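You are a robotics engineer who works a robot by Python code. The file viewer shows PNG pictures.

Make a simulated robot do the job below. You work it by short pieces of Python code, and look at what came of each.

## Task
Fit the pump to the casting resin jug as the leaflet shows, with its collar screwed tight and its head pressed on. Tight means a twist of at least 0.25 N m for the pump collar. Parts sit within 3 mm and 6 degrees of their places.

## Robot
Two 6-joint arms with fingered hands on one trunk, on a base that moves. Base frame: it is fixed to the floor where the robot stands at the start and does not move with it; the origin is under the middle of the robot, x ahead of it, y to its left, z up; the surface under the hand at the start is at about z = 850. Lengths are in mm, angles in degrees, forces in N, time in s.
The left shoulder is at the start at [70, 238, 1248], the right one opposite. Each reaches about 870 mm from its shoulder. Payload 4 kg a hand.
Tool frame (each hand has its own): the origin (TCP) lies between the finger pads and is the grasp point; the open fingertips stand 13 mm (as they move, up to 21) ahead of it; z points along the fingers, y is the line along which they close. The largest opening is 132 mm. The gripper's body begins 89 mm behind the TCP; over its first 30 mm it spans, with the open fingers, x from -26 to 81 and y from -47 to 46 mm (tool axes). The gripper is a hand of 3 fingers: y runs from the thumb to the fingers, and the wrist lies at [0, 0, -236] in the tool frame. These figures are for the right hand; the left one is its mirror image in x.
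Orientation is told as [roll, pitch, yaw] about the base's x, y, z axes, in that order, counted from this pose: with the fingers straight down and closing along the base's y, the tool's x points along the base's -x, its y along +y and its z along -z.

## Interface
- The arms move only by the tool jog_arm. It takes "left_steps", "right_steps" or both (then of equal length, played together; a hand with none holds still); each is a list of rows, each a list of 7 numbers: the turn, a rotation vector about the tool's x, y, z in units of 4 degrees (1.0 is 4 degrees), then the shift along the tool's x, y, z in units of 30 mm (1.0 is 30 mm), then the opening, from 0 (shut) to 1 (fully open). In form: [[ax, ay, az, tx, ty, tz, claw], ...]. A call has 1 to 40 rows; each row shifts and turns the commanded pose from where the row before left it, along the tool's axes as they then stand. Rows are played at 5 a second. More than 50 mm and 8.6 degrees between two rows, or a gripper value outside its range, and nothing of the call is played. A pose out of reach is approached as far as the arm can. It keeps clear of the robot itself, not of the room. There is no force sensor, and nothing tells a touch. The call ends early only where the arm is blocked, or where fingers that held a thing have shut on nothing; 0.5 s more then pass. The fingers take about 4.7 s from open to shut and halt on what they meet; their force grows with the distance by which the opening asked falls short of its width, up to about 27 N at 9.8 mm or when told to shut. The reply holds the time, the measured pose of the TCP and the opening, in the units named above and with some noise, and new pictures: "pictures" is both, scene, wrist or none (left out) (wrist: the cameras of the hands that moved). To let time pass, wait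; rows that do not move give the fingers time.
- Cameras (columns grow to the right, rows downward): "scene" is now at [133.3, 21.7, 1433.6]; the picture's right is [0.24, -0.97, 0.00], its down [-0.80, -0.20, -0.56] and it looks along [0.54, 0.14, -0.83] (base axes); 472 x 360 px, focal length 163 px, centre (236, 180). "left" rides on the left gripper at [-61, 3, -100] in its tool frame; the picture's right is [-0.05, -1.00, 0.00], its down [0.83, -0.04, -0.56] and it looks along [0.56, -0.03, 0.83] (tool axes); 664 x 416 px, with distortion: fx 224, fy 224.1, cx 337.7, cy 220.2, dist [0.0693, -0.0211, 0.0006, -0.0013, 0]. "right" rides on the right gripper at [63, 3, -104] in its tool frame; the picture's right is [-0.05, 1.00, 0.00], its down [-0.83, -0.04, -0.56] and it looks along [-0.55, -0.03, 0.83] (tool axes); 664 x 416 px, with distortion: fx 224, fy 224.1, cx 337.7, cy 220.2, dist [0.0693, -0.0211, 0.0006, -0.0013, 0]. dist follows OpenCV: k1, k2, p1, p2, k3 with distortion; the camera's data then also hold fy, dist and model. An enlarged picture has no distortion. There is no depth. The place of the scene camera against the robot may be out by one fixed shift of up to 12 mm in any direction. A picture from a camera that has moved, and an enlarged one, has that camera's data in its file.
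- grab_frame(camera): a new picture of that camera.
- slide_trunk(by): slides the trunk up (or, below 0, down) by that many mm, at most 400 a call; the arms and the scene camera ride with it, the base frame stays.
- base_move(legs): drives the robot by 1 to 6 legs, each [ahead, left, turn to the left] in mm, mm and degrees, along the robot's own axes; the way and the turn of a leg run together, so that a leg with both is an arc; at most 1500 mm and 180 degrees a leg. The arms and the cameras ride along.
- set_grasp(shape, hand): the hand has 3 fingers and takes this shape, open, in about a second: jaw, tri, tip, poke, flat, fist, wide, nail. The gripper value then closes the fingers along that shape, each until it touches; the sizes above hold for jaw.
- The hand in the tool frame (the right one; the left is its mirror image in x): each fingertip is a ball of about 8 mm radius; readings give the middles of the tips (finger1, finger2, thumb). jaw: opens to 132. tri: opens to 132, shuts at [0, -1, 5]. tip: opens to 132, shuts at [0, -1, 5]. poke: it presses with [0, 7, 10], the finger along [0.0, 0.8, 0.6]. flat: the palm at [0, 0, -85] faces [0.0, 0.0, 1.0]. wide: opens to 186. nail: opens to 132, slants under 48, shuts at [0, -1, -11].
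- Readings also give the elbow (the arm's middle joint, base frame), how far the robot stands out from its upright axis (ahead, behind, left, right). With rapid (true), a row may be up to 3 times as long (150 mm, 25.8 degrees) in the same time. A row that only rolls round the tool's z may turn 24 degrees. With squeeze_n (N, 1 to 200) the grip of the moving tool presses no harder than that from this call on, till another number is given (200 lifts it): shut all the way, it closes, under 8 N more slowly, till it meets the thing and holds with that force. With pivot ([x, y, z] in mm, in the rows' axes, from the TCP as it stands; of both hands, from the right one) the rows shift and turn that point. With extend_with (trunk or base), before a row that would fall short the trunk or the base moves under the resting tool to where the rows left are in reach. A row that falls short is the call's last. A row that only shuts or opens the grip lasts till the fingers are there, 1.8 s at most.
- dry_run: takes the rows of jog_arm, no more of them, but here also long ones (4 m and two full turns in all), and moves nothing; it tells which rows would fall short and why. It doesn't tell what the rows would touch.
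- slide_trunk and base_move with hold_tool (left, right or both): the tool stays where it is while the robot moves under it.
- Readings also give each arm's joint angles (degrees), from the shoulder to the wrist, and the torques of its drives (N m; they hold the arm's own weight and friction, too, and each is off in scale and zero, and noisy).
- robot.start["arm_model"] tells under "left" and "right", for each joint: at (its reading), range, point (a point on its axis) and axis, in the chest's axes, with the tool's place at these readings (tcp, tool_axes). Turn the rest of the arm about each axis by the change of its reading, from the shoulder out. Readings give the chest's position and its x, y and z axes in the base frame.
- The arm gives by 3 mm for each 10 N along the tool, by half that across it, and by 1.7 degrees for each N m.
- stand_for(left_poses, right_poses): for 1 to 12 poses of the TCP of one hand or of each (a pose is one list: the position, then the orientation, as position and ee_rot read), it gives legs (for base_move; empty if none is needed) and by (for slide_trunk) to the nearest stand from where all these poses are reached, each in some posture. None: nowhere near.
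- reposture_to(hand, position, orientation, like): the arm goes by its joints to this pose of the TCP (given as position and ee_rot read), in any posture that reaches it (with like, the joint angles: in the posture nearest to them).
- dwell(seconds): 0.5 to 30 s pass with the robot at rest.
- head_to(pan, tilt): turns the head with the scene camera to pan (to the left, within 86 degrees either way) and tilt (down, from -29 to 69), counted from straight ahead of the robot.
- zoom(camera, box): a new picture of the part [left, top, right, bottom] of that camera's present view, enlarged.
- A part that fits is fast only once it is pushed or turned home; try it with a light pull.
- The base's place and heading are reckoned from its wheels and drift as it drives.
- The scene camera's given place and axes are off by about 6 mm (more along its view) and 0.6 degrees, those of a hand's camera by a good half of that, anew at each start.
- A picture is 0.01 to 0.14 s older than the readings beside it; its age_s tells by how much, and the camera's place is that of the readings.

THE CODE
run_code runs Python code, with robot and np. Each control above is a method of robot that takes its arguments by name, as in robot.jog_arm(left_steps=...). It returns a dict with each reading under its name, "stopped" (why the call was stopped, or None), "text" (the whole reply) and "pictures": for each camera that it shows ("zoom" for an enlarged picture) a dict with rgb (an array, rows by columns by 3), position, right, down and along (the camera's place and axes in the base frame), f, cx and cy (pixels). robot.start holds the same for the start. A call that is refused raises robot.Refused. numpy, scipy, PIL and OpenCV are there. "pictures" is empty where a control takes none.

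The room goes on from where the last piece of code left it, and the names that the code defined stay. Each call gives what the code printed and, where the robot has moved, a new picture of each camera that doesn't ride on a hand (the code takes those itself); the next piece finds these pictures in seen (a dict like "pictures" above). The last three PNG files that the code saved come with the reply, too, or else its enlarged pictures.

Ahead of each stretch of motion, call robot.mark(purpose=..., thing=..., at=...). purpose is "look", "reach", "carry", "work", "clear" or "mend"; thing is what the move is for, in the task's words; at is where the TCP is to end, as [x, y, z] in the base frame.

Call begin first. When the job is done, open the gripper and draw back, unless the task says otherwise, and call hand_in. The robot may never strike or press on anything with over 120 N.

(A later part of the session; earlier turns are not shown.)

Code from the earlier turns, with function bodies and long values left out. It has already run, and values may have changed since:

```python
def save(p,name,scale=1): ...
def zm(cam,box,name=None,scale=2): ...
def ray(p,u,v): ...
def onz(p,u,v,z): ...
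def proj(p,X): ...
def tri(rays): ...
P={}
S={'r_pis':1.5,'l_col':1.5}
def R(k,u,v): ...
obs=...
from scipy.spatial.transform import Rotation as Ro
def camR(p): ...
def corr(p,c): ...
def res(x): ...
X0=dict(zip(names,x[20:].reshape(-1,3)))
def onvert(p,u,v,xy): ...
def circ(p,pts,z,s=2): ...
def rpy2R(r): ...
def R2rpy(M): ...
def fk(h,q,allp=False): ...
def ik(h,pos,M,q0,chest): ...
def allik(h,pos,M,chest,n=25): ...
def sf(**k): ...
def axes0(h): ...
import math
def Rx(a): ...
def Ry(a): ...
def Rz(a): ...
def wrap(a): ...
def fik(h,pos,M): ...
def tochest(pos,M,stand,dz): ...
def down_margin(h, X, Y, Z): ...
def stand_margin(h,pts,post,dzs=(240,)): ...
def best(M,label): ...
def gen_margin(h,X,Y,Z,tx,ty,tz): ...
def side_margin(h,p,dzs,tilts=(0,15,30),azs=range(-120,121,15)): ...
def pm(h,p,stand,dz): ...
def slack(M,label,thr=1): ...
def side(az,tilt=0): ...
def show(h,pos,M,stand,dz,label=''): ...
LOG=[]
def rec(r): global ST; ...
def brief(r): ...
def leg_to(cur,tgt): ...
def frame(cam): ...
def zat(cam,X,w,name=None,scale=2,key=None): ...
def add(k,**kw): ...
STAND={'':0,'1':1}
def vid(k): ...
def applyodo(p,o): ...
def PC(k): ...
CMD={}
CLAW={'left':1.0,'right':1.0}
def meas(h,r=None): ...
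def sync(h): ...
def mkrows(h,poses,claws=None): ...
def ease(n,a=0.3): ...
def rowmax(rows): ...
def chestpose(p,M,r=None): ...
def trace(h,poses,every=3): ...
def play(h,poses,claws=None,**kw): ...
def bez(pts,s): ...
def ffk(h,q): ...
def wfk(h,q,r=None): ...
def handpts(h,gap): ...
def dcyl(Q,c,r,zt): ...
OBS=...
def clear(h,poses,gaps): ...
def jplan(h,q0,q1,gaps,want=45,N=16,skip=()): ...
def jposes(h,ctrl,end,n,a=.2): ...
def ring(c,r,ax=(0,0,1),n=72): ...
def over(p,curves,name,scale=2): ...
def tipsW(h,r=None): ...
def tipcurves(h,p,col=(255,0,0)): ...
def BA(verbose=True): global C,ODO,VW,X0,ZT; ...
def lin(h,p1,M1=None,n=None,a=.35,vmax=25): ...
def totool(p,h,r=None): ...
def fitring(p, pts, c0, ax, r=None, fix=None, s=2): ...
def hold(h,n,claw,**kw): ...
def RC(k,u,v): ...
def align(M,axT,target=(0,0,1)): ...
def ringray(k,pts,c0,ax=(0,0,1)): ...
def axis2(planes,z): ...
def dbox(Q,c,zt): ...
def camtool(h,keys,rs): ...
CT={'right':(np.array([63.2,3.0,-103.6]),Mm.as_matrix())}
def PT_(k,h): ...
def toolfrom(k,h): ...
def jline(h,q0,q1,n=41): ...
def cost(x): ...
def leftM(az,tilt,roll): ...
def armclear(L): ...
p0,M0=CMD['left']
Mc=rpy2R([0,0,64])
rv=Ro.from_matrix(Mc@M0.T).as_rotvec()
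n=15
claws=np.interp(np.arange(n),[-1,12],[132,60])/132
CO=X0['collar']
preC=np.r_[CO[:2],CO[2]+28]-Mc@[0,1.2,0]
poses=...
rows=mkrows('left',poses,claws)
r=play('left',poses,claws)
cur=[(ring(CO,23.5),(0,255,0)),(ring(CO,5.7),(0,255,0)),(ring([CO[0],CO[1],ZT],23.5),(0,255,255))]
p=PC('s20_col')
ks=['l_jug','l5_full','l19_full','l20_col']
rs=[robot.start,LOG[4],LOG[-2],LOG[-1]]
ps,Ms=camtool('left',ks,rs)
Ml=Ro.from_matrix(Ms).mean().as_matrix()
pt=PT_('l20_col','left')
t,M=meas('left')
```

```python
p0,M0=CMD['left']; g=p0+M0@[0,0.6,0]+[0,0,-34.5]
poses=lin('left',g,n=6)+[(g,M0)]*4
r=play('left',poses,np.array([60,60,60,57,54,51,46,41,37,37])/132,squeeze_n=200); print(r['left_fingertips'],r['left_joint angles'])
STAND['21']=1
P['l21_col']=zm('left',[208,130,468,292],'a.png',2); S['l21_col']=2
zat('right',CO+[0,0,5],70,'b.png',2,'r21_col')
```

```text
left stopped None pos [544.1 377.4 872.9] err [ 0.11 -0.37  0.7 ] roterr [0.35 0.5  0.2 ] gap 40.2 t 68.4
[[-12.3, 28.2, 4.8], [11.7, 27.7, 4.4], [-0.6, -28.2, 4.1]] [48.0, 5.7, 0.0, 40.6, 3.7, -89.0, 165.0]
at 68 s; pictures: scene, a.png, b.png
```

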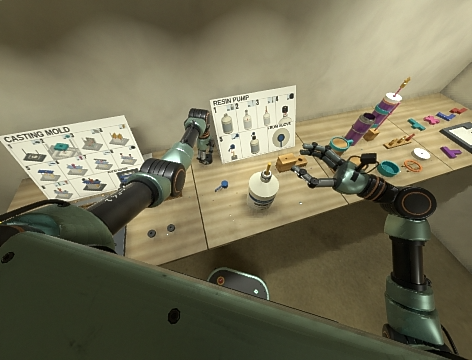

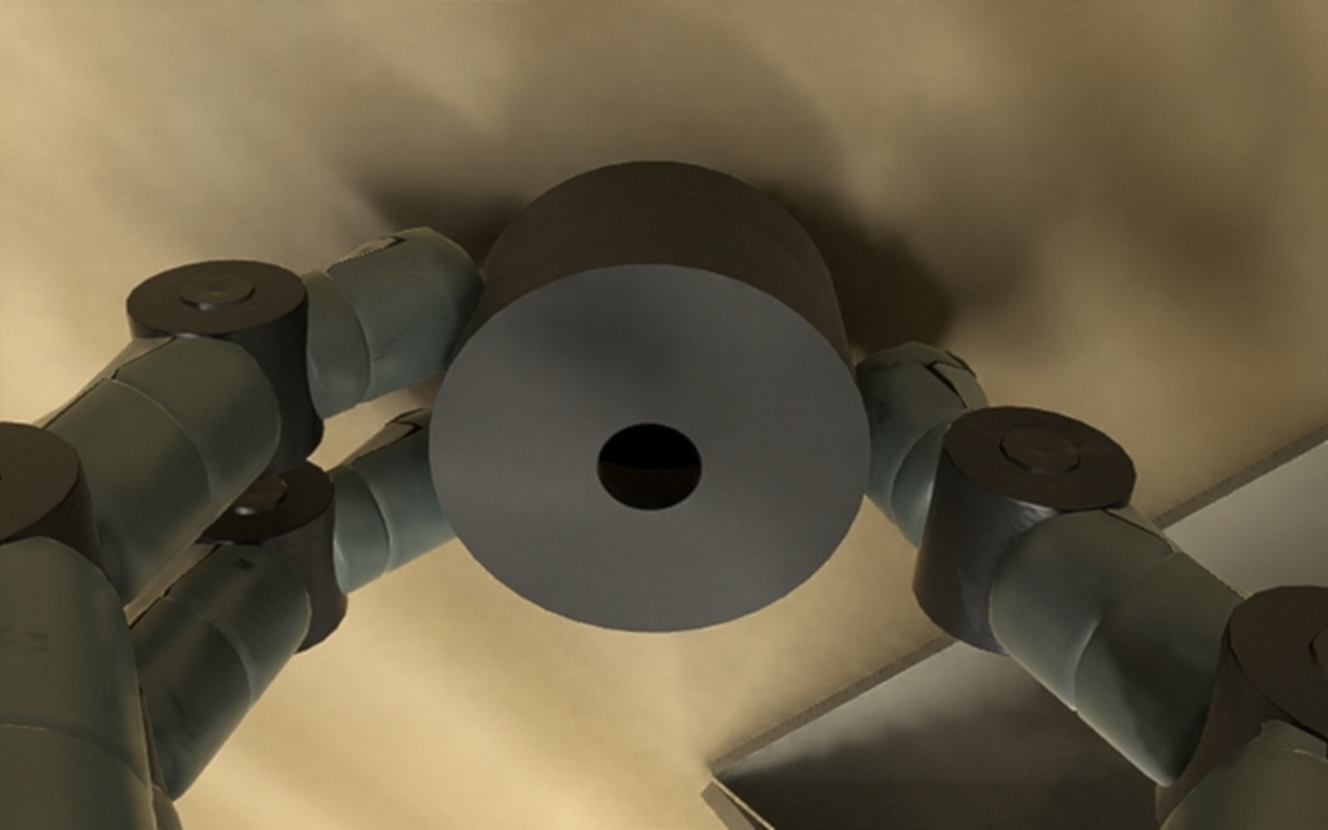

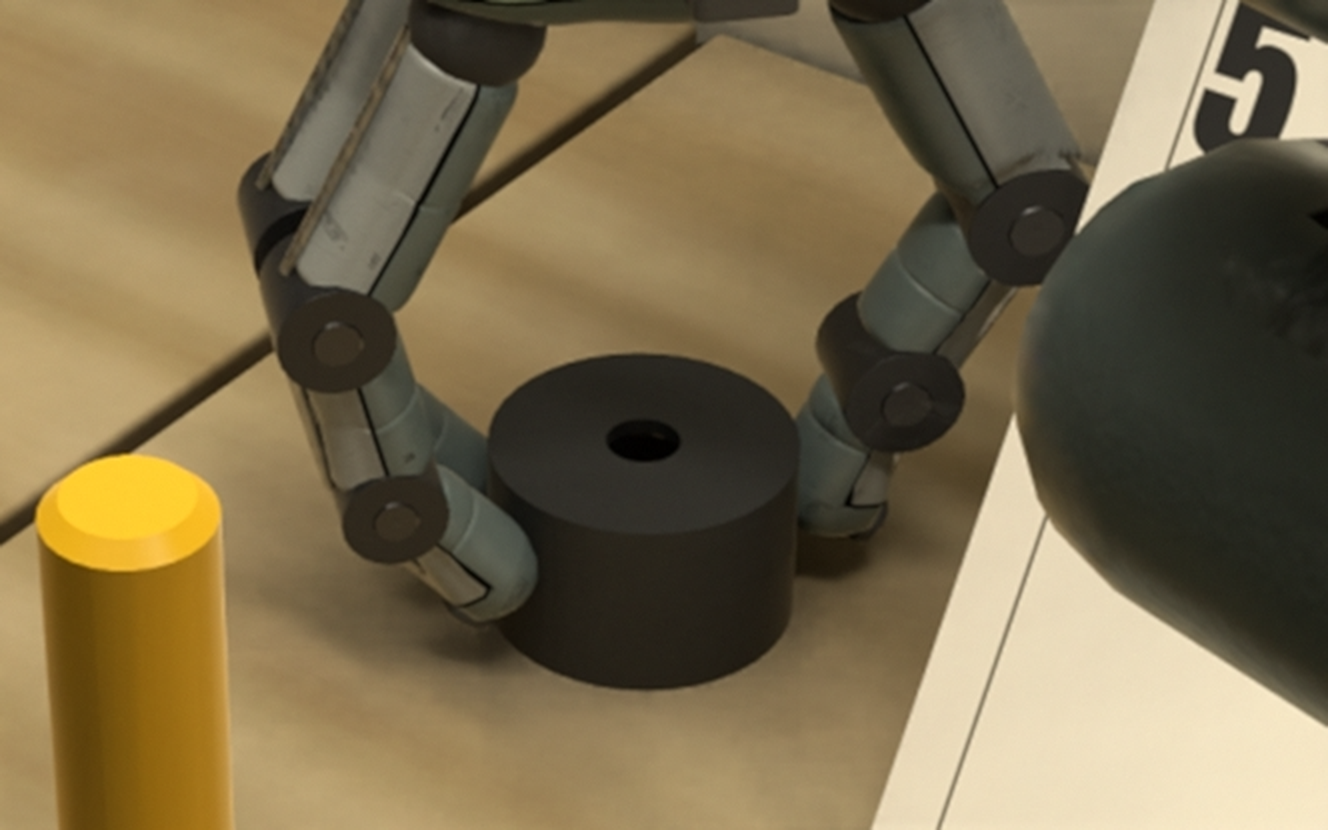

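```python
J=[305,131]
for S2,dz in (((-230,505,-40),165),((-232,512,-41),170),((-225,520,-42),170),((-220,535,-44),170)):
    print(S2,dz)
    def sh(h,pos,M,label):
        p,Mc_=tochest(pos,M,S2,dz); s=[x for x in fik(h,p,Mc_) if x[0][1]<90 and x[0][4]<0]
        print('  ',label,[(np.round(q).astype(int).tolist(),round(m[:5].min())) for q,m,el in s])
    sh('left',J+[1146],rpy2R([0,0,20]),'over'); sh('left',J+[1062],rpy2R([0,0,20]),'screw'); sh('left',[389.6,287,866],rpy2R([0,0,20]),'head')
    for az,tl,z in ((10,17,935),(20,17,935),(15,12,940)): sh('right',J+[z],side(az,tl),'hold %d %d'%(az,tl))
def sweep(h,S2,dz):
    cur=ST['robot x, y, heading']; lg=leg_to(cur,S2); p,M=meas(h); R0_=Rz(math.radians(cur[2])); pl=R0_.T@(p-[cur[0],cur[1],0]); Ml_=R0_.T@M
    pos=np.array([cur[0],cur[1],dz],float); out=[]
    for i in range(40):
        pos=pos+Rz(math.radians(cur[2]+lg[2]*(i+.5)/40))@np.array([lg[0],lg[1],0])/40; Rb=Rz(math.radians(cur[2]+lg[2]*(i+1)/40)); out.append((pos+Rb@pl,Rb@Ml_))
    return out
OBS.pop('righthand')
for h,g_ in (('left',42),('right',60)):
    sw=sweep(h,(-225,520,-42),80); print(h,[np.round(p).tolist() for p,_ in sw[::8]],clear(h,sw,g_))
```

```text
(-230, 505, -40) 165
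   over [([62, -19, 47, -9, -110, 164], 4), ([-68, -161, 47, -172, -64, 164], -138)]
   screw [([57, -18, 41, -10, -99, 164], 5), ([-80, -162, 41, -176, -59, 166], -139)]
   head [([43, -1, 34, -1, -77, 151], 22), ([-103, -179, 34, 180, -43, 151], -156)]
   hold 10 17 [([23, -12, 47, 75, -39, -10], 11), ([-110, -168, 47, -46, -52, -75], -145)]
   hold 20 17 [([32, -9, 33, 80, -48, -18], 14), ([-115, -171, 33, -67, -52, -61], -148)]
   hold 15 12 [([28, -10, 36, 89, -45, -24], 13), ([-116, -170, 36, -56, -56, -68], -147)]
(-232, 512, -41) 170
   over [([63, -18, 45, -9, -109, 164], 5), ([-70, -162, 45, -173, -64, 165], -139)]
   screw [([58, -17, 38, -9, -98, 165], 6), ([-82, -163, 38, -177, -60, 167], -140)]
   head [([45, 0, 30, 0, -75, 151], 23), ([-105, -180, 30, 180, -45, 151], -157)]
   hold 10 17 [([26, -12, 40, 79, -39, -15], 11), ([-113, -168, 40, -50, -50, -72], -145)]
   hold 20 17 [([40, -9, 18, 87, -48, -28], 14), ([-122, -171, 18, -74, -50, -51], -148)]
   hold 15 12 [([34, -10, 25, 94, -46, -31], 13), ([-121, -170, 25, -61, -53, -62], -147)]
(-225, 520, -42) 170
   over [([62, -18, 46, -9, -109, 165], 5), ([-69, -162, 46, -173, -64, 166], -139)]
   screw [([58, -17, 39, -9, -98, 165], 6), ([-81, -163, 39, -177, -59, 168], -140)]
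   head [([43, 0, 34, 0, -76, 152], 23), ([-103, -180, 34, 180, -43, 152], -157)]
   hold 10 17 [([27, -12, 39, 79, -40, -15], 11), ([-113, -168, 39, -51, -50, -71], -145)]
   hold 20 17 []
   hold 15 12 [([35, -10, 22, 95, -47, -32], 13), ([-122, -170, 22, -63, -53, -60], -147)]
(-220, 535, -44) 170
   over [([63, -17, 45, -8, -109, 167], 6), ([-70, -163, 45, -174, -64, 167], -140)]
   screw [([59, -16, 38, -8, -98, 167], 7), ([-82, -164, 38, -177, -60, 169], -141)]
   head [([42, 1, 35, 0, -77, 154], 24)]
   hold 10 17 [([31, -12, 33, 82, -40, -19], 11), ([-116, -168, 33, -57, -48, -66], -145)]
   hold 20 17 []
   hold 15 12 []
left [[542.0, 375.0, 953.0], [526.0, 358.0, 953.0], [509.0, 342.0, 953.0], [490.0, 328.0, 953.0], [470.0, 316.0, 953.0]] {'jug': (149, 39), 'mugs': (490, 39), 'leaflet': (17, 5), 'bench': (93, 39), 'block': (242, 39), 'leaflet2': (215, 0), 'moldparts': (81, 0), 'wall': (83, 0)}
right [[257.0, 65.0, 1268.0], [213.0, 76.0, 1268.0], [170.0, 90.0, 1268.0], [130.0, 109.0, 1268.0], [91.0, 131.0, 1268.0]] {'jug': (149, 1), 'mugs': (386, 0), 'leaflet': (445, 0), 'bench': (379, 0), 'block': (366, 0), 'leaflet2': (674, 0), 'moldparts': (338, 39), 'wall': (475, 0)}
at 68 s; pictures: none, as the robot has not moved
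```

```python
S2=(-226,506,-40.5)
robot.mark(purpose='carry',thing='pump collar',at=[305,131,1072])
p0,M0=CMD['left']; e=np.array([505,385,925.])
poses=[(bez([p0,p0+[0,0,35],e],s),M0) for s in ease(6)]; trace('left',poses,5)
r=play('left',poses)
assert r['stopped'] is None and r['left_finger_gap']>38.5
r=rec(robot.slide_trunk(by=77)); print(clear('left',sweep('left',S2,0),42))
r=rec(robot.base_move(legs=[leg_to(ST['robot x, y, heading'],S2)])); brief(r)
STAND['22']=2
P['l22_col']=zm('left',[208,130,468,292],'a.png',2); S['l22_col']=2
```

```text
0 [544. 378. 877.] [ 49.   6.  40.   4. -89. 165.] margin 7 step 1
5 [505. 385. 925.] [  38.    7.   67.    6. -105.  166.] margin 6 step 2
min margin 5.570124262449781
left stopped None pos [503.  384.4 926.6] err [-2.  -0.6  1.6] roterr [0.26 0.32 0.2 ] gap 40.6 t 70.0
{'jug': (161, 39), 'mugs': (531, 39), 'leaflet': (69, 0), 'bench': (143, 0), 'block': (292, 39), 'leaflet2': (209, 0), 'moldparts': (69, 0), 'wall': (119, 0)}
t 74.0 stopped None base [-225.3, 502.5, -40.9] chest [-220.5, 498.1, 1415.7]
left [424.9, 325.9, 1003.3] [0.6, 0.0, 38.4] gap 40.0 q [38.0, 6.7, 0.0, 67.7, 5.3, -106.2, 166.7] tq [16.28, 0.88, 0.37, 5.6, 0.0, 0.24, 0.1]
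right [68.0, 140.5, 1264.1] [132.3, 89.9, -15.5] gap 59.8 q [1.1, 24.0, 0.0, 123.6, 100.5, -63.0, 35.5] tq [9.13, 5.04, -0.66, 4.26, 0.69, 0.52, 0.08]
at 74 s; pictures: scene, a.png
```

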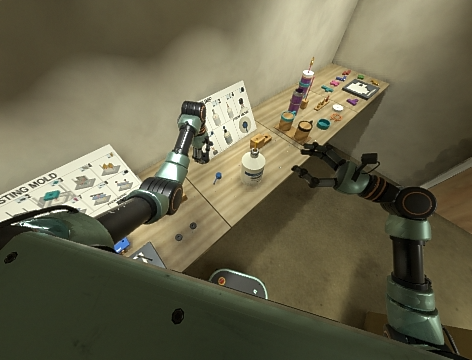

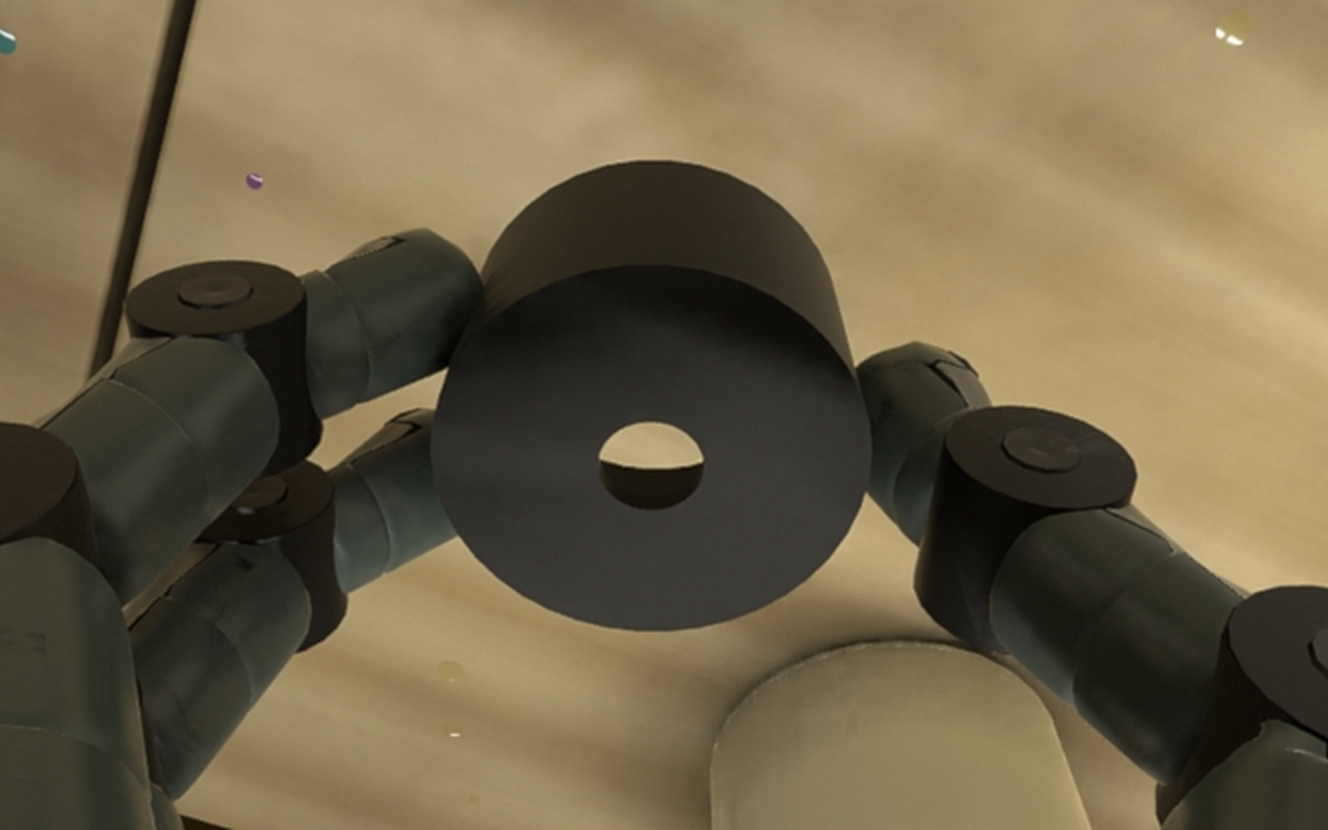

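```python
zat('scene',[400,60,990],60,'a.png',2,'s22_jug')
zat('right',[380,80,1000],200,'b.png',2,'r22_jug')
zat('scene',[400,280,870],60,'c.png',2,'s22_head')
zat('right',[390,290,870],120,None,2,'r22_head')
```

```text
at 74 s; pictures: a.png, b.png, c.png
```

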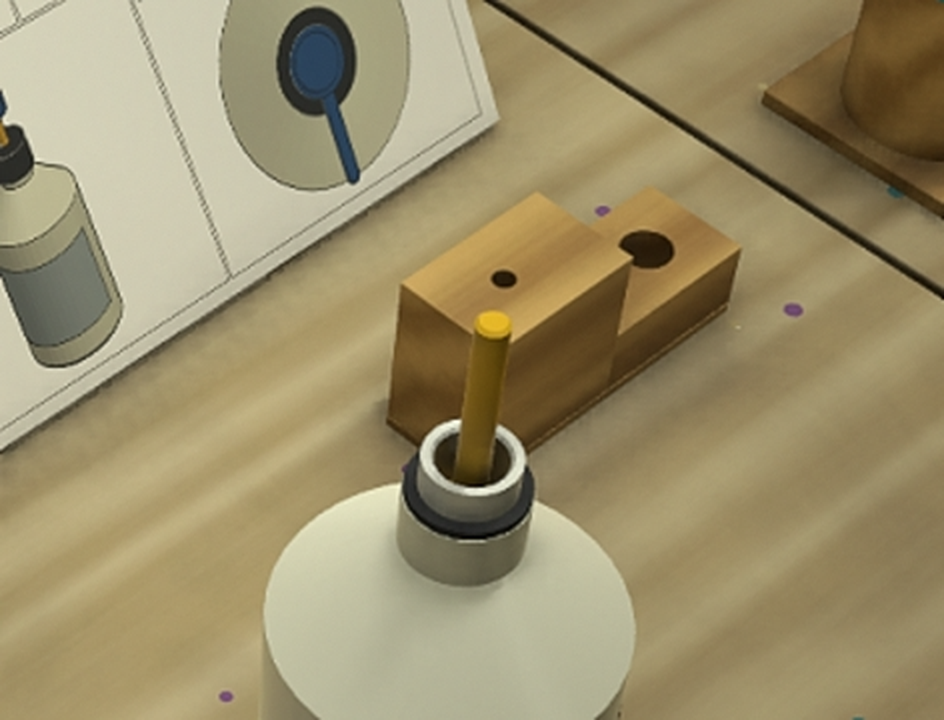

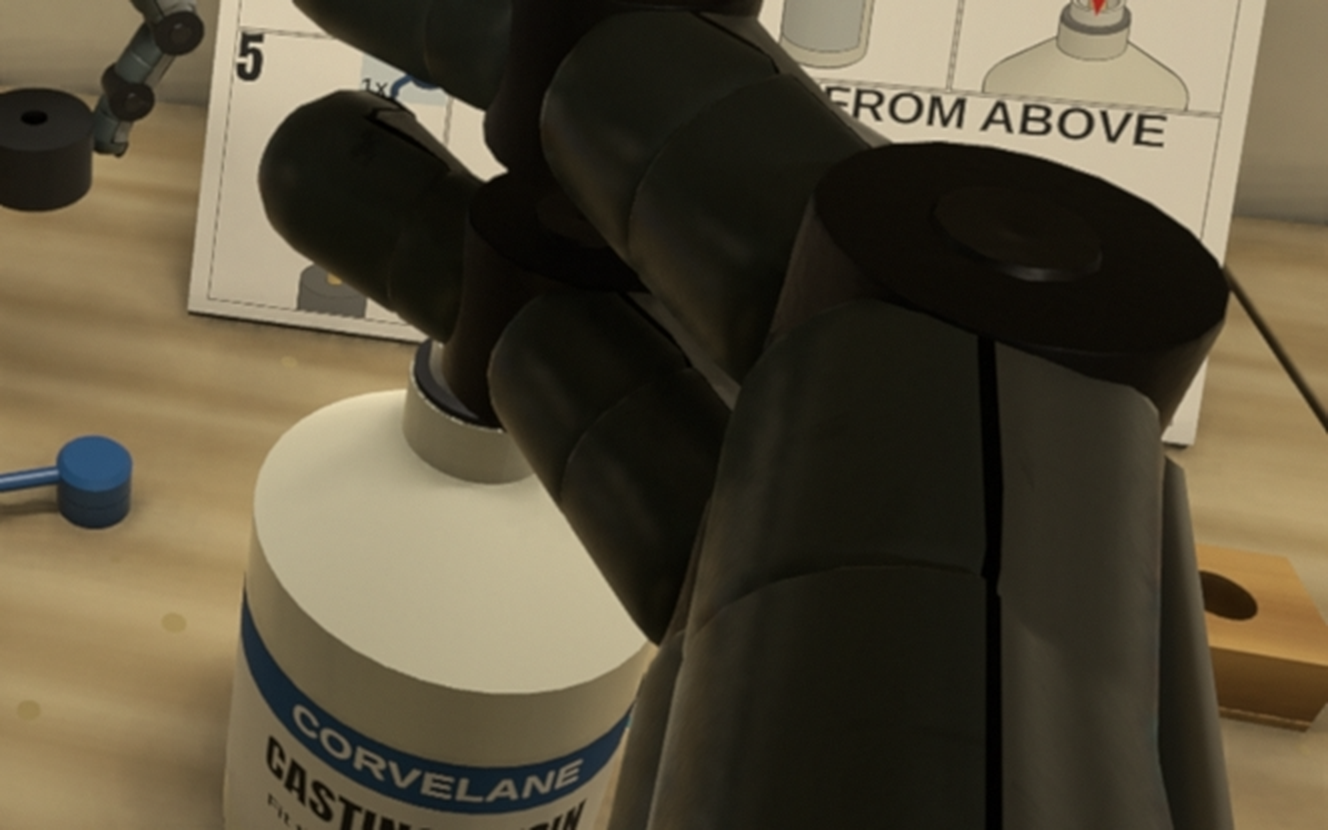

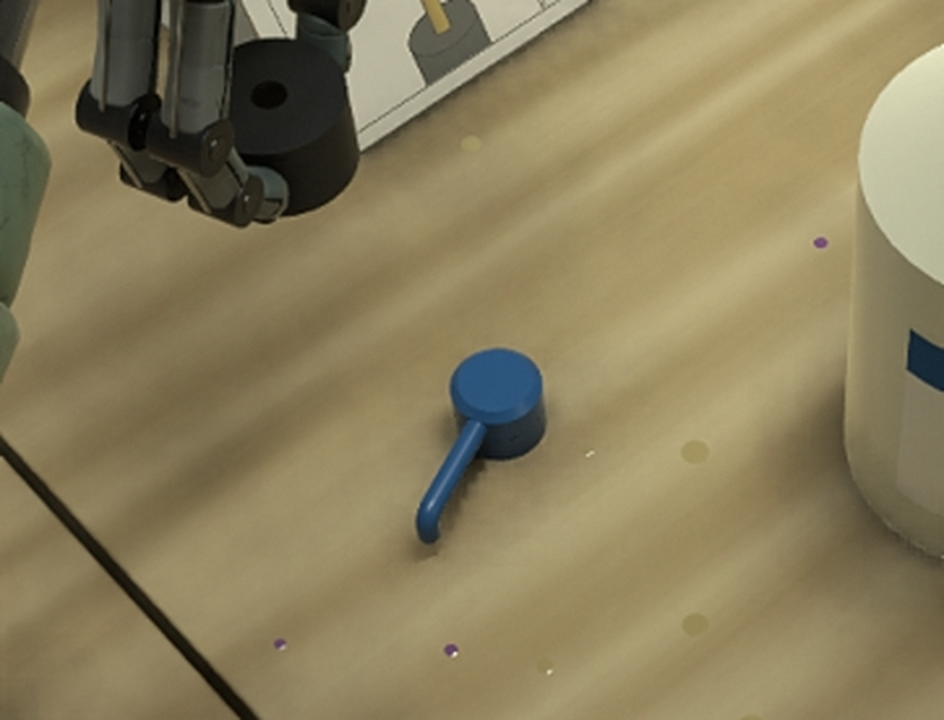

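```python
add('s22_jug',stem=(493,323),hole=(504,279),b_bl=(401,287),b_br=(537,192),b_fr=(633,258),c_fr=(742,247),c_br=(652,186),d_purple2=(793,310))
add('s22_head',head=(497,382),d_p3=(280,644),d_p5=(451,650))
add('r22_jug',head=(95,459),leaf=(187,311)); add('l22_col',d_p3=(254,181))
CUR=2
obs['d_p3']=[o for o in obs['d_p3'] if o[0]!='l22_col']
BA(); print(onz(PC('l22_col'),254/2,181/2,ZT),X0['d_p3'],X0['d_p5'])
for n_ in ('stem','neck','head'): print(n_,X0[n_])
N=X0['neck']; STOP=X0['stem']
def oncyl(k,u,v,Rr=55.6):
    o,d=RC(k,u,v); a=d[:2]@d[:2]; b=2*(o-N)[:2]@d[:2]; c=(o-N)[:2]@(o-N)[:2]-Rr**2; t=(-b-math.sqrt(b*b-4*a*c))/(2*a); X=o+t*d
    return round(math.degrees(math.atan2(X[1]-N[1],X[0]-N[0]))%360,1),round(X[2],1)
print('text',oncyl('r22_jug',292,716),oncyl('r22_jug',582,771),oncyl('s_jug',327,520),oncyl('s_jug',640,503),oncyl('s1_jug',407,565))
print('edge',oncyl('s1_jug',287,429),oncyl('s22_head',911,329))
print(fitring(PC('s22_jug'),[(264,612),(636,635),(400,483),(300,535),(590,545),(315,712)],N-[0,0,54],[0,0,1]))
```

```text
cost 81.47776498045113 C {'s': array([ 2.43,  1.43,  8.47, -0.83,  0.04, -0.5 ]), 'l': array([ -0.92,  -2.6 , -12.6 ,   0.01,  -0.12,  -0.16]), 'r': array([ 0.35, -0.58, -3.18,  0.23,  0.36, -0.02])} zt 849.4947555611409 zb 923.7528957648902 odo {0: array([ -0.5 , -11.35,  -0.41]), 1: array([-1.45, -6.45, -0.25])}
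{'s22_head': {'head': 1.0}, 's22_jug': {'b_bl': 1.1}, 's_col': {'leaf': 0.9}}
[338.56 380.71 849.49] [339.22 380.74 849.5 ] [311.17 330.27 849.73]
stem [ 303.62  124.74 1118.96]
neck [ 303.74  125.11 1054.01]
head [389.17 280.06 872.91]
Traceback (most recent call last):
  File "code74", line 12, in <module>
    print('text',oncyl('r22_jug',292,716),oncyl('r22_jug',582,771),oncyl('s_jug',327,520),oncyl('s_jug',640,503),oncyl('s1_jug',407,565))
                                                                   ~~~~~^^^^^^^^^^^^^^^^^
  File "code74", line 10, in oncyl
    o,d=RC(k,u,v); a=d[:2]@d[:2]; b=2*(o-N)[:2]@d[:2]; c=(o-N)[:2]@(o-N)[:2]-Rr**2; t=(-b-math.sqrt(b*b-4*a*c))/(2*a); X=o+t*d
                                                                                          ~~~~~~~~~^^^^^^^^^^^
ValueError: math domain error
at 74 s; pictures: none, as the robot has not moved
```

```python
print(fitring(PC('s22_jug'),[(264,612),(636,635),(400,483),(300,535),(590,545),(315,712)],N-[0,0,54],[0,0,1]))
print(fitring(PC('s_jug'),[(235,315),(490,77),(707,285),(450,511),(320,472),(620,450),(300,155)],N-[0,0,55],[0,0,1]))
print(fitring(PC('s1_jug'),[(282,285),(741,325),(540,491),(380,440),(690,440),(440,126),(330,180)],N-[0,0,55],[0,0,1]))
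for a_ in (('r22_jug',292,716),('r22_jug',582,771),('s_jug',640,503),('s1_jug',407,565),('s1_jug',287,429),('s22_head',911,329),('s_jug',442,630),('s_jug',586,627),('s_jug',670,520),('s1_jug',362,603)):
    try: print(a_,oncyl(*a_,Rr=56.3))
    except ValueError: print(a_,'miss')
```

```text
(array([ 303.21,  125.44, 1000.01]), 55.270261091308214)
(array([304.14, 125.17, 999.01]), 56.08956022753386)
(array([304.47, 124.49, 999.01]), 55.98549309113154)
('r22_jug', 292, 716) (153.3, np.float64(954.9))
('r22_jug', 582, 771) (239.4, np.float64(956.2))
('s_jug', 640, 503) (238.6, np.float64(956.3))
('s1_jug', 407, 565) (154.0, np.float64(956.6))
('s1_jug', 287, 429) (108.7, np.float64(969.1))
('s22_head', 911, 329) (108.9, np.float64(969.6))
('s_jug', 442, 630) (176.1, np.float64(888.8))
('s_jug', 586, 627) (216.4, np.float64(886.2))
('s_jug', 670, 520) (247.6, np.float64(921.4))
('s1_jug', 362, 603) (144.8, np.float64(929.0))
at 74 s; pictures: none, as the robot has not moved
```

```python
def play2(pl,pr,cl=None,cr=None,**kw):
    rl,rr=mkrows('left',pl,cl),mkrows('right',pr,cr)
    r=rec(robot.jog_arm(left_steps=rl,right_steps=rr,**kw))
    for h,ps,rw in (('left',pl,rl),('right',pr,rr)):
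        CMD[h]=(np.array(ps[-1][0],float),ps[-1][1]); CLAW[h]=rw[-1][6]; p,M=meas(h)
        print(h,'stopped',r['stopped'],'pos',p,'err',p-CMD[h][0],'roterr',np.degrees(Ro.from_matrix(M@CMD[h][1].T).as_rotvec()),'gap',r[h+'_finger_gap'],'q',r[h+'_joint angles'])
    return r
def resync(h,k):
    t,M=toolfrom(k,h); t2,M2=meas(h); CMD[h]=((t+t2)/2,Ro.from_matrix([M,M2]).mean().as_matrix()); print(h,t,t2)
resync('left','l22_col'); resync('right','r22_jug')
pt=PT_('l22_col','left')
ctop,_=fitring(pt,[(431,447),(651,264),(872,447),(652,631)],[0,0,-6],[0,0,1],23.3); print('collar top in tool',ctop)
print('bottom',fitring(pt,[(651,160),(560,184),(745,187),(500,240),(810,252)],ctop+[0,0,29.3],[0,0,1]))
n=20; p0,M0=CMD['left']; M1=rpy2R([0,0,22]); eL=np.r_[STOP[:2],1149]-M1@[-0.5,1.0,0]
rv=Ro.from_matrix(M1@M0.T).as_rotvec()
pl=[(bez([p0,p0+[0,-60,70],eL+[55,75,8],eL],s),Ro.from_rotvec(rv*s).as_matrix()@M0) for s in ease(n)]
trace('left',pl,3); print(clear('left',pl,42)); print([np.round(p-STOP).tolist() for p,_ in pl[10:]])
p0,M0=CMD['right']; MR=side(10,0); eR=np.r_[N[:2],1050]-95*MR[:,2]; rv=Ro.from_matrix(MR@M0.T).as_rotvec()
pr=[(p0+(eR-p0)*s,Ro.from_rotvec(rv*s).as_matrix()@M0) for s in ease(n)]; cr=np.interp(np.arange(n),[0,15],[64,132])/132
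trace('right',pr,6); print(clear('right',pr,132))
print(robot.dry_run(left_steps=mkrows('left',pl),right_steps=mkrows('right',pr,cr))['text'])
```

```text
left [ 423.38  324.14 1003.52] [ 424.9  325.9 1003.3]
right [  68.61  141.39 1264.54] [  68.   140.5 1264.1]
collar top in tool [-1.3   1.93 -6.62]
bottom (array([-2.42,  2.27, 22.68]), 22.004684186720127)
0 [ 424.  324. 1005.] [  39.    6.   66.    5. -105.  167.] margin 5 step 2
3 [ 422.  308. 1024.] [  42.    5.   65.    4. -107.  166.] margin 6 step 1
6 [ 410.  272. 1064.] [  47.    1.   64.    0. -111.  164.] margin 4 step 2
9 [ 384.  230. 1105.] [  51.   -5.   63.   -4. -114.  164.] margin 1 step 2
12 [ 351.  186. 1136.] [  55.  -11.   60.   -7. -116.  164.] margin -1 step 2
15 [ 319.  145. 1149.] [  59.  -16.   54.   -9. -114.  165.] margin 1 step 2
18 [ 305.  125. 1149.] [  61.  -19.   50.  -10. -112.  166.] margin 3 step 1
19 [ 304.  124. 1149.] [  61.  -19.   50.  -10. -112.  166.] margin 3 step 0
min margin -0.64910787492488
Traceback (most recent call last):
  File "code76", line 17, in <module>
    trace('left',pl,3); print(clear('left',pl,42)); print([np.round(p-STOP).tolist() for p,_ in pl[10:]])
                              ~~~~~^^^^^^^^^^^^^^
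  File "code26", line 26, in clear
    d=(f(Q)-H[:,3]).min()
       ~^^^
  File "code56", line 11, in <lambda>
    OBS['moldparts']=lambda Q:np.linalg.norm(np.stack([np.maximum(330-Q@u_,0),np.maximum(Q@n_-560,0),np.maximum(200-Q@n_,0),np.maximum(Q[:,2]-980,0)]),axis=0)
                                                                                         ~^~~
numpy._core._exceptions._UFuncNoLoopError: ufunc 'matmul' did not contain a loop with signature matching types (dtype('float64'), dtype('<U4')) -> None
at 74 s; pictures: none, as the robot has not moved
```

```python
n_=np.array([.96,.279,0])
p0,M0=CMD['left']; rv=Ro.from_matrix(M1@M0.T).as_rotvec()
pl=[(bez([p0,p0+[8,-70,70],eL+[72,58,8],eL],s),Ro.from_rotvec(rv*s).as_matrix()@M0) for s in ease(n)]
trace('left',pl,3); print(clear('left',pl,42)); print([np.round(p-STOP).tolist() for p,_ in pl[10:]])
p0,M0=CMD['right']; MR=side(10,0); eR=np.r_[N[:2],1050]-110*MR[:,2]; rv=Ro.from_matrix(MR@M0.T).as_rotvec()
pr=[(p0+(eR-p0)*s,Ro.from_rotvec(rv*s).as_matrix()@M0) for s in ease(n)]; cr=np.interp(np.arange(n),[0,15],[64,132])/132
trace('right',pr,6); print(clear('right',pr,132))
print(robot.dry_run(left_steps=mkrows('left',pl),right_steps=mkrows('right',pr,cr))['text'])
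```

```text
0 [ 424.  324. 1005.] [  39.    6.   66.    5. -105.  167.] margin 5 step 2
3 [ 425.  305. 1024.] [  43.    5.   63.    3. -106.  166.] margin 6 step 2
6 [ 416.  265. 1064.] [  49.    0.   60.    0. -109.  164.] margin 6 step 2
9 [ 394.  220. 1105.] [  54.   -5.   57.   -3. -112.  164.] margin 3 step 2
12 [ 360.  177. 1136.] [  58.  -11.   54.   -6. -113.  165.] margin 2 step 2
15 [ 324.  141. 1149.] [  61.  -16.   51.   -9. -113.  165.] margin 2 step 2
18 [ 305.  125. 1149.] [  61.  -19.   50.  -10. -112.  166.] margin 3 step 0
19 [ 304.  124. 1149.] [  61.  -19.   50.  -10. -112.  166.] margin 3 step 0
min margin 2.0474551051582495
{'jug': (26, 16), 'mugs': (414, 19), 'leaflet': (130, 0), 'bench': (144, 0), 'block': (249, 9), 'leaflet2': (289, 0), 'moldparts': (100, 0), 'wall': (197, 0)}
[[80.0, 80.0, -2.0], [69.0, 66.0, 8.0], [57.0, 52.0, 17.0], [44.0, 38.0, 24.0], [31.0, 26.0, 28.0], [20.0, 16.0, 30.0], [11.0, 8.0, 31.0], [5.0, 3.0, 30.0], [1.0, -0.0, 30.0], [-0.0, -1.0, 30.0]]
0 [  69.  141. 1263.] [  2.  23. 122. 100. -64.  35.] margin 22 step 1
6 [ 105.  131. 1203.] [ -0.  12. 115.  91. -64.  26.] margin 29 step 3
12 [ 159.  116. 1111.] [ -1.   0.  99.  85. -58.  10.] margin 23 step 3
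18 [ 195.  106. 1051.] [  2.  -5.  85.  88. -51.  -4.] margin 18 step 1
19 [ 195.  106. 1050.] [  2.  -5.  84.  88. -51.  -5.] margin 18 step 0
min margin 18.34080420990753
{'jug': (74, 19), 'mugs': (363, 19), 'leaflet': (395, 19), 'bench': (178, 19), 'block': (265, 19), 'leaflet2': (535, 19), 'moldparts': (207, 19), 'wall': (538, 19)}
every row is in reach
left fingertips at the last pose, as now bent (base frame): [[304.0, 155.0, 1144.0], [282.0, 146.0, 1144.0], [314.0, 98.0, 1145.0]]
right fingertips at the last pose, as now bent (base frame): [[207.0, 70.0, 1062.0], [207.0, 70.0, 1038.0], [192.0, 146.0, 1050.0]]
at 74 s; pictures: scene
```

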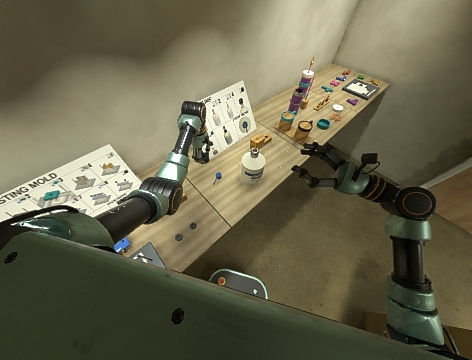

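```python
robot.mark(purpose='carry',thing='pump collar',at=[304,124,1072])
r=play2(pl,pr,None,cr)
STAND['23']=2
zat('right',STOP+[0,0,-15],230,'a.png',2,'r23_col')
P['l23_col']=zm('left',[208,100,468,262],'b.png',2); S['l23_col']=2
zat('scene',STOP+[0,0,-5],40,'c.png',2,'s23_col')
```

```text
left stopped None pos [ 303.   124.6 1150. ] err [-0.53  0.97  1.  ] roterr [ 0.09  0.04 -0.1 ] gap 39.7 q [59.5, -19.2, 0.0, 53.1, -10.7, -113.5, 165.4]
right stopped None pos [ 194.3  107.2 1051.9] err [-1.11  1.19  1.9 ] roterr [ 0.18 -0.09  0.2 ] gap 130.6 q [1.2, -4.9, 0.0, 85.9, 87.7, -50.8, -3.8]
at 79 s; pictures: scene, a.png, b.png, c.png
```

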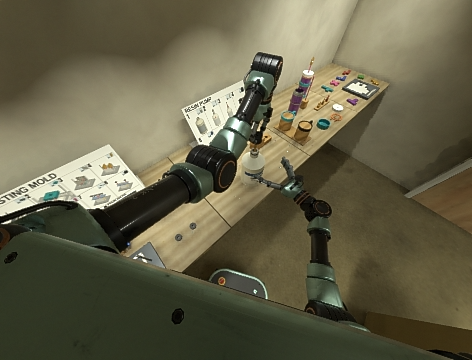

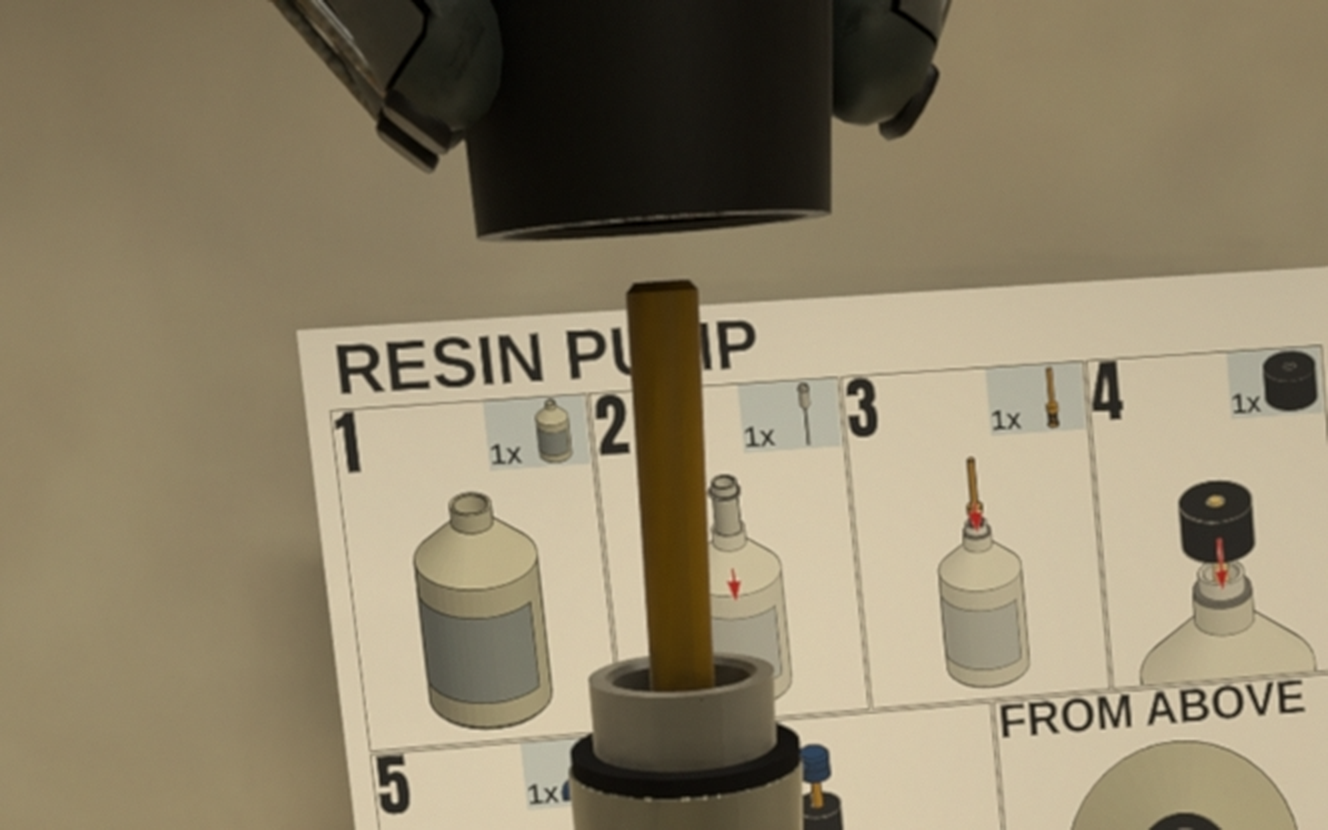

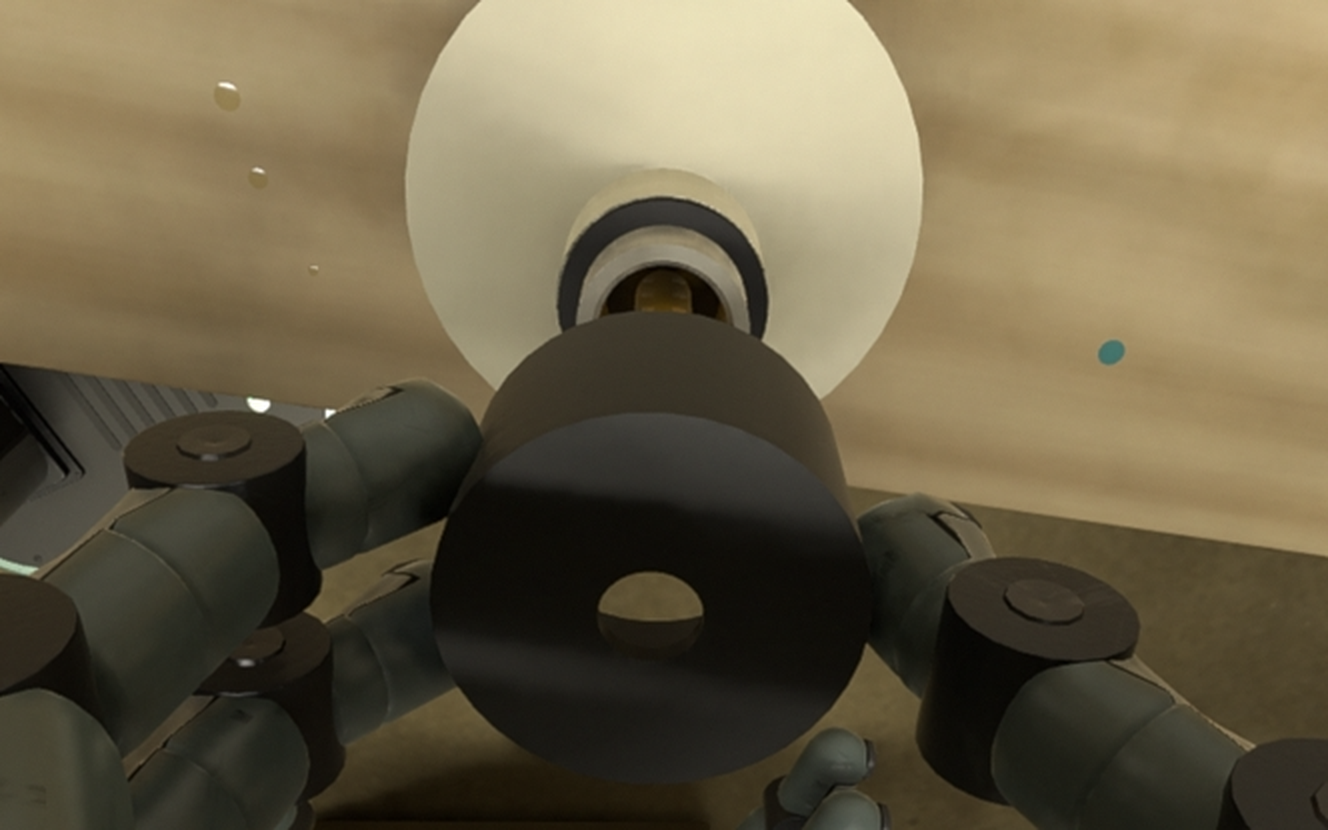

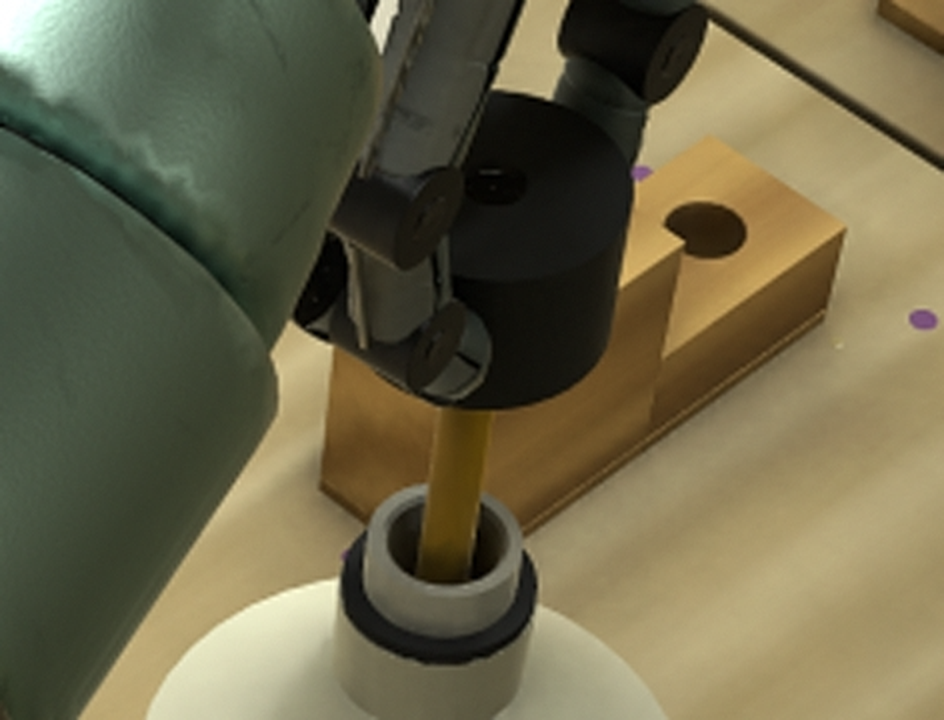

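```python
def xy_from(rays):
    A_=[];b_=[]
    for o,d in rays:
        nn=np.array([-d[1],d[0]]); nn/=np.linalg.norm(nn); A_.append(nn); b_.append(nn@o[:2])
    return np.linalg.lstsq(np.array(A_),np.array(b_),rcond=None)[0]
print('stem',xy_from([RC('r23_col',662,290),RC('s23_col',463,412)]))
print('pump',xy_from([RC('r23_col',682,675),RC('s23_col',447,535)]))
print('collar',xy_from([RC('r23_col',654,226),RC('s23_col',496,185)]))
print('collar top tri',tri([RC('s23_col',496,185),RC('l23_col',651,615)]))
ra,r1=ringray('l23_col',[(557,305),(768,305),(662,196),(585,230),(740,228)],N+[0,0,3])
rb,r2=ringray('s23_col',[(341,580),(537,590),(440,657),(365,630),(510,637)],N+[0,0,3]); print('flange tri',tri([ra,rb]),r1,r2)
print('tcp',toolfrom('l23_col','left')[0])
```

```text
stem [302.55 123.89]
pump [302.17 123.78]
collar [301.79 124.38]
collar top tri (array([ 301.75,  125.59, 1154.97]), [1.1089010214892892, 1.108901021489237])
flange tri (array([ 302.93,  125.06, 1056.59]), [1.2563329276482738, 1.256332927648338]) 18.72816933354843 18.644424026752354
tcp [ 302.66  124.75 1150.37]
at 79 s; pictures: none, as the robot has not moved
```

```python
p0,M0=CMD['left']; dxy=np.array([0.7,-0.5,0])
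zs=[-3,-9,-16,-23,-28,-32,-36,-40]
r=play('left',[(p0+dxy*min(1,(i+1)/2)+[0,0,z],M0) for i,z in enumerate(zs)]); print(r['left_joint torques'])
STAND['24']=2
zat('right',STOP+[0,0,-25],260,'a.png',2,'r24_col')
P['l24_col']=zm('left',[208,100,468,262],'b.png',2); S['l24_col']=2
```

```text
left stopped None pos [ 304.4  123.1 1108.4] err [ 0.17 -0.03 -0.6 ] roterr [ 0.09  0.04 -0.1 ] gap 39.7 t 81.0
[17.83, -2.92, 0.32, 6.15, 0.01, 0.16, 0.11]
at 81 s; pictures: scene, a.png, b.png
```

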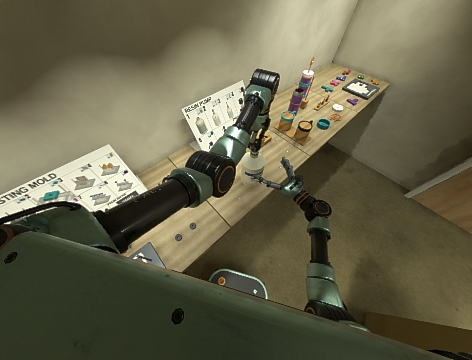

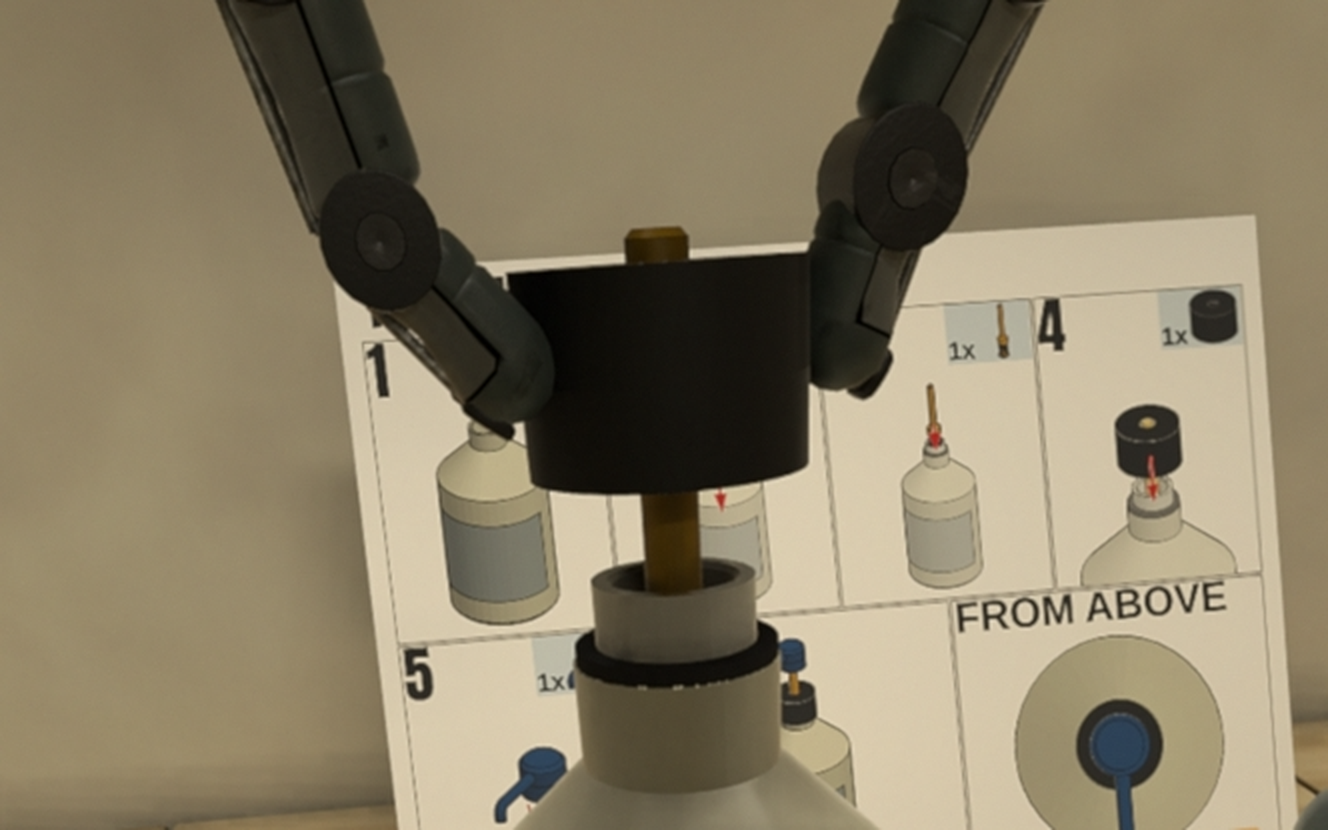

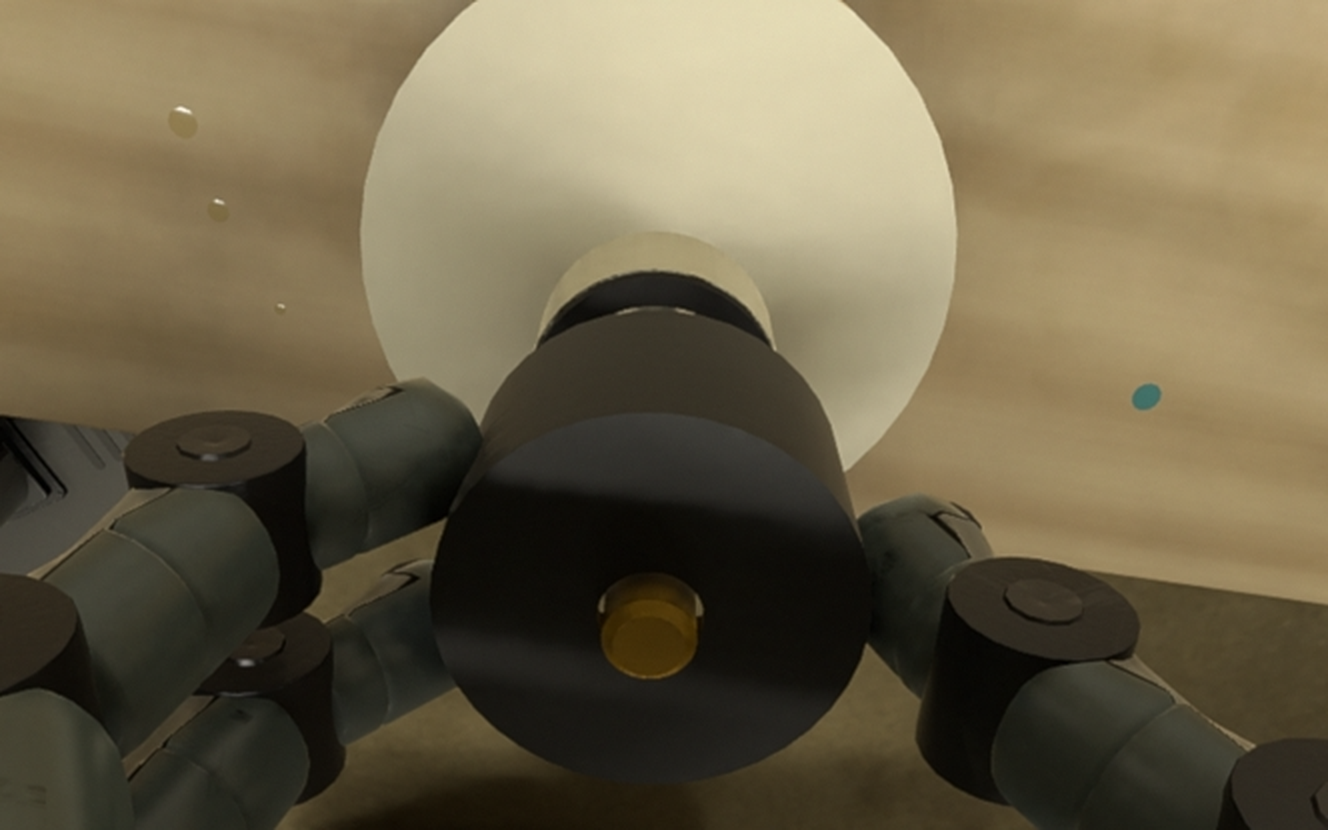

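```python
def both(tag):
    STAND[tag]=2
    P['r%s_col'%tag]=zm('right',[235,50,435,175],'a.png',2); S['r%s_col'%tag]=2
    P['l%s_col'%tag]=zm('left',[208,100,468,262],'b.png',2); S['l%s_col'%tag]=2
r=play('left',lin('left',CMD['left'][0]+[0,0,-34],n=7)); print(r['left_joint torques'],r['left_fingertips'])
both('25')
```

```text
left stopped None pos [ 304.6  125.4 1075.5] err [0.37 2.27 0.5 ] roterr [0.32 0.02 0.1 ] gap 39.7 t 82.6
[17.61, -2.48, 0.11, 5.26, -0.07, 0.46, 0.07] [[-11.4, 27.8, 5.6], [11.7, 27.7, 4.4], [-0.6, -28.2, 4.1]]
at 83 s; pictures: scene, a.png, b.png
```

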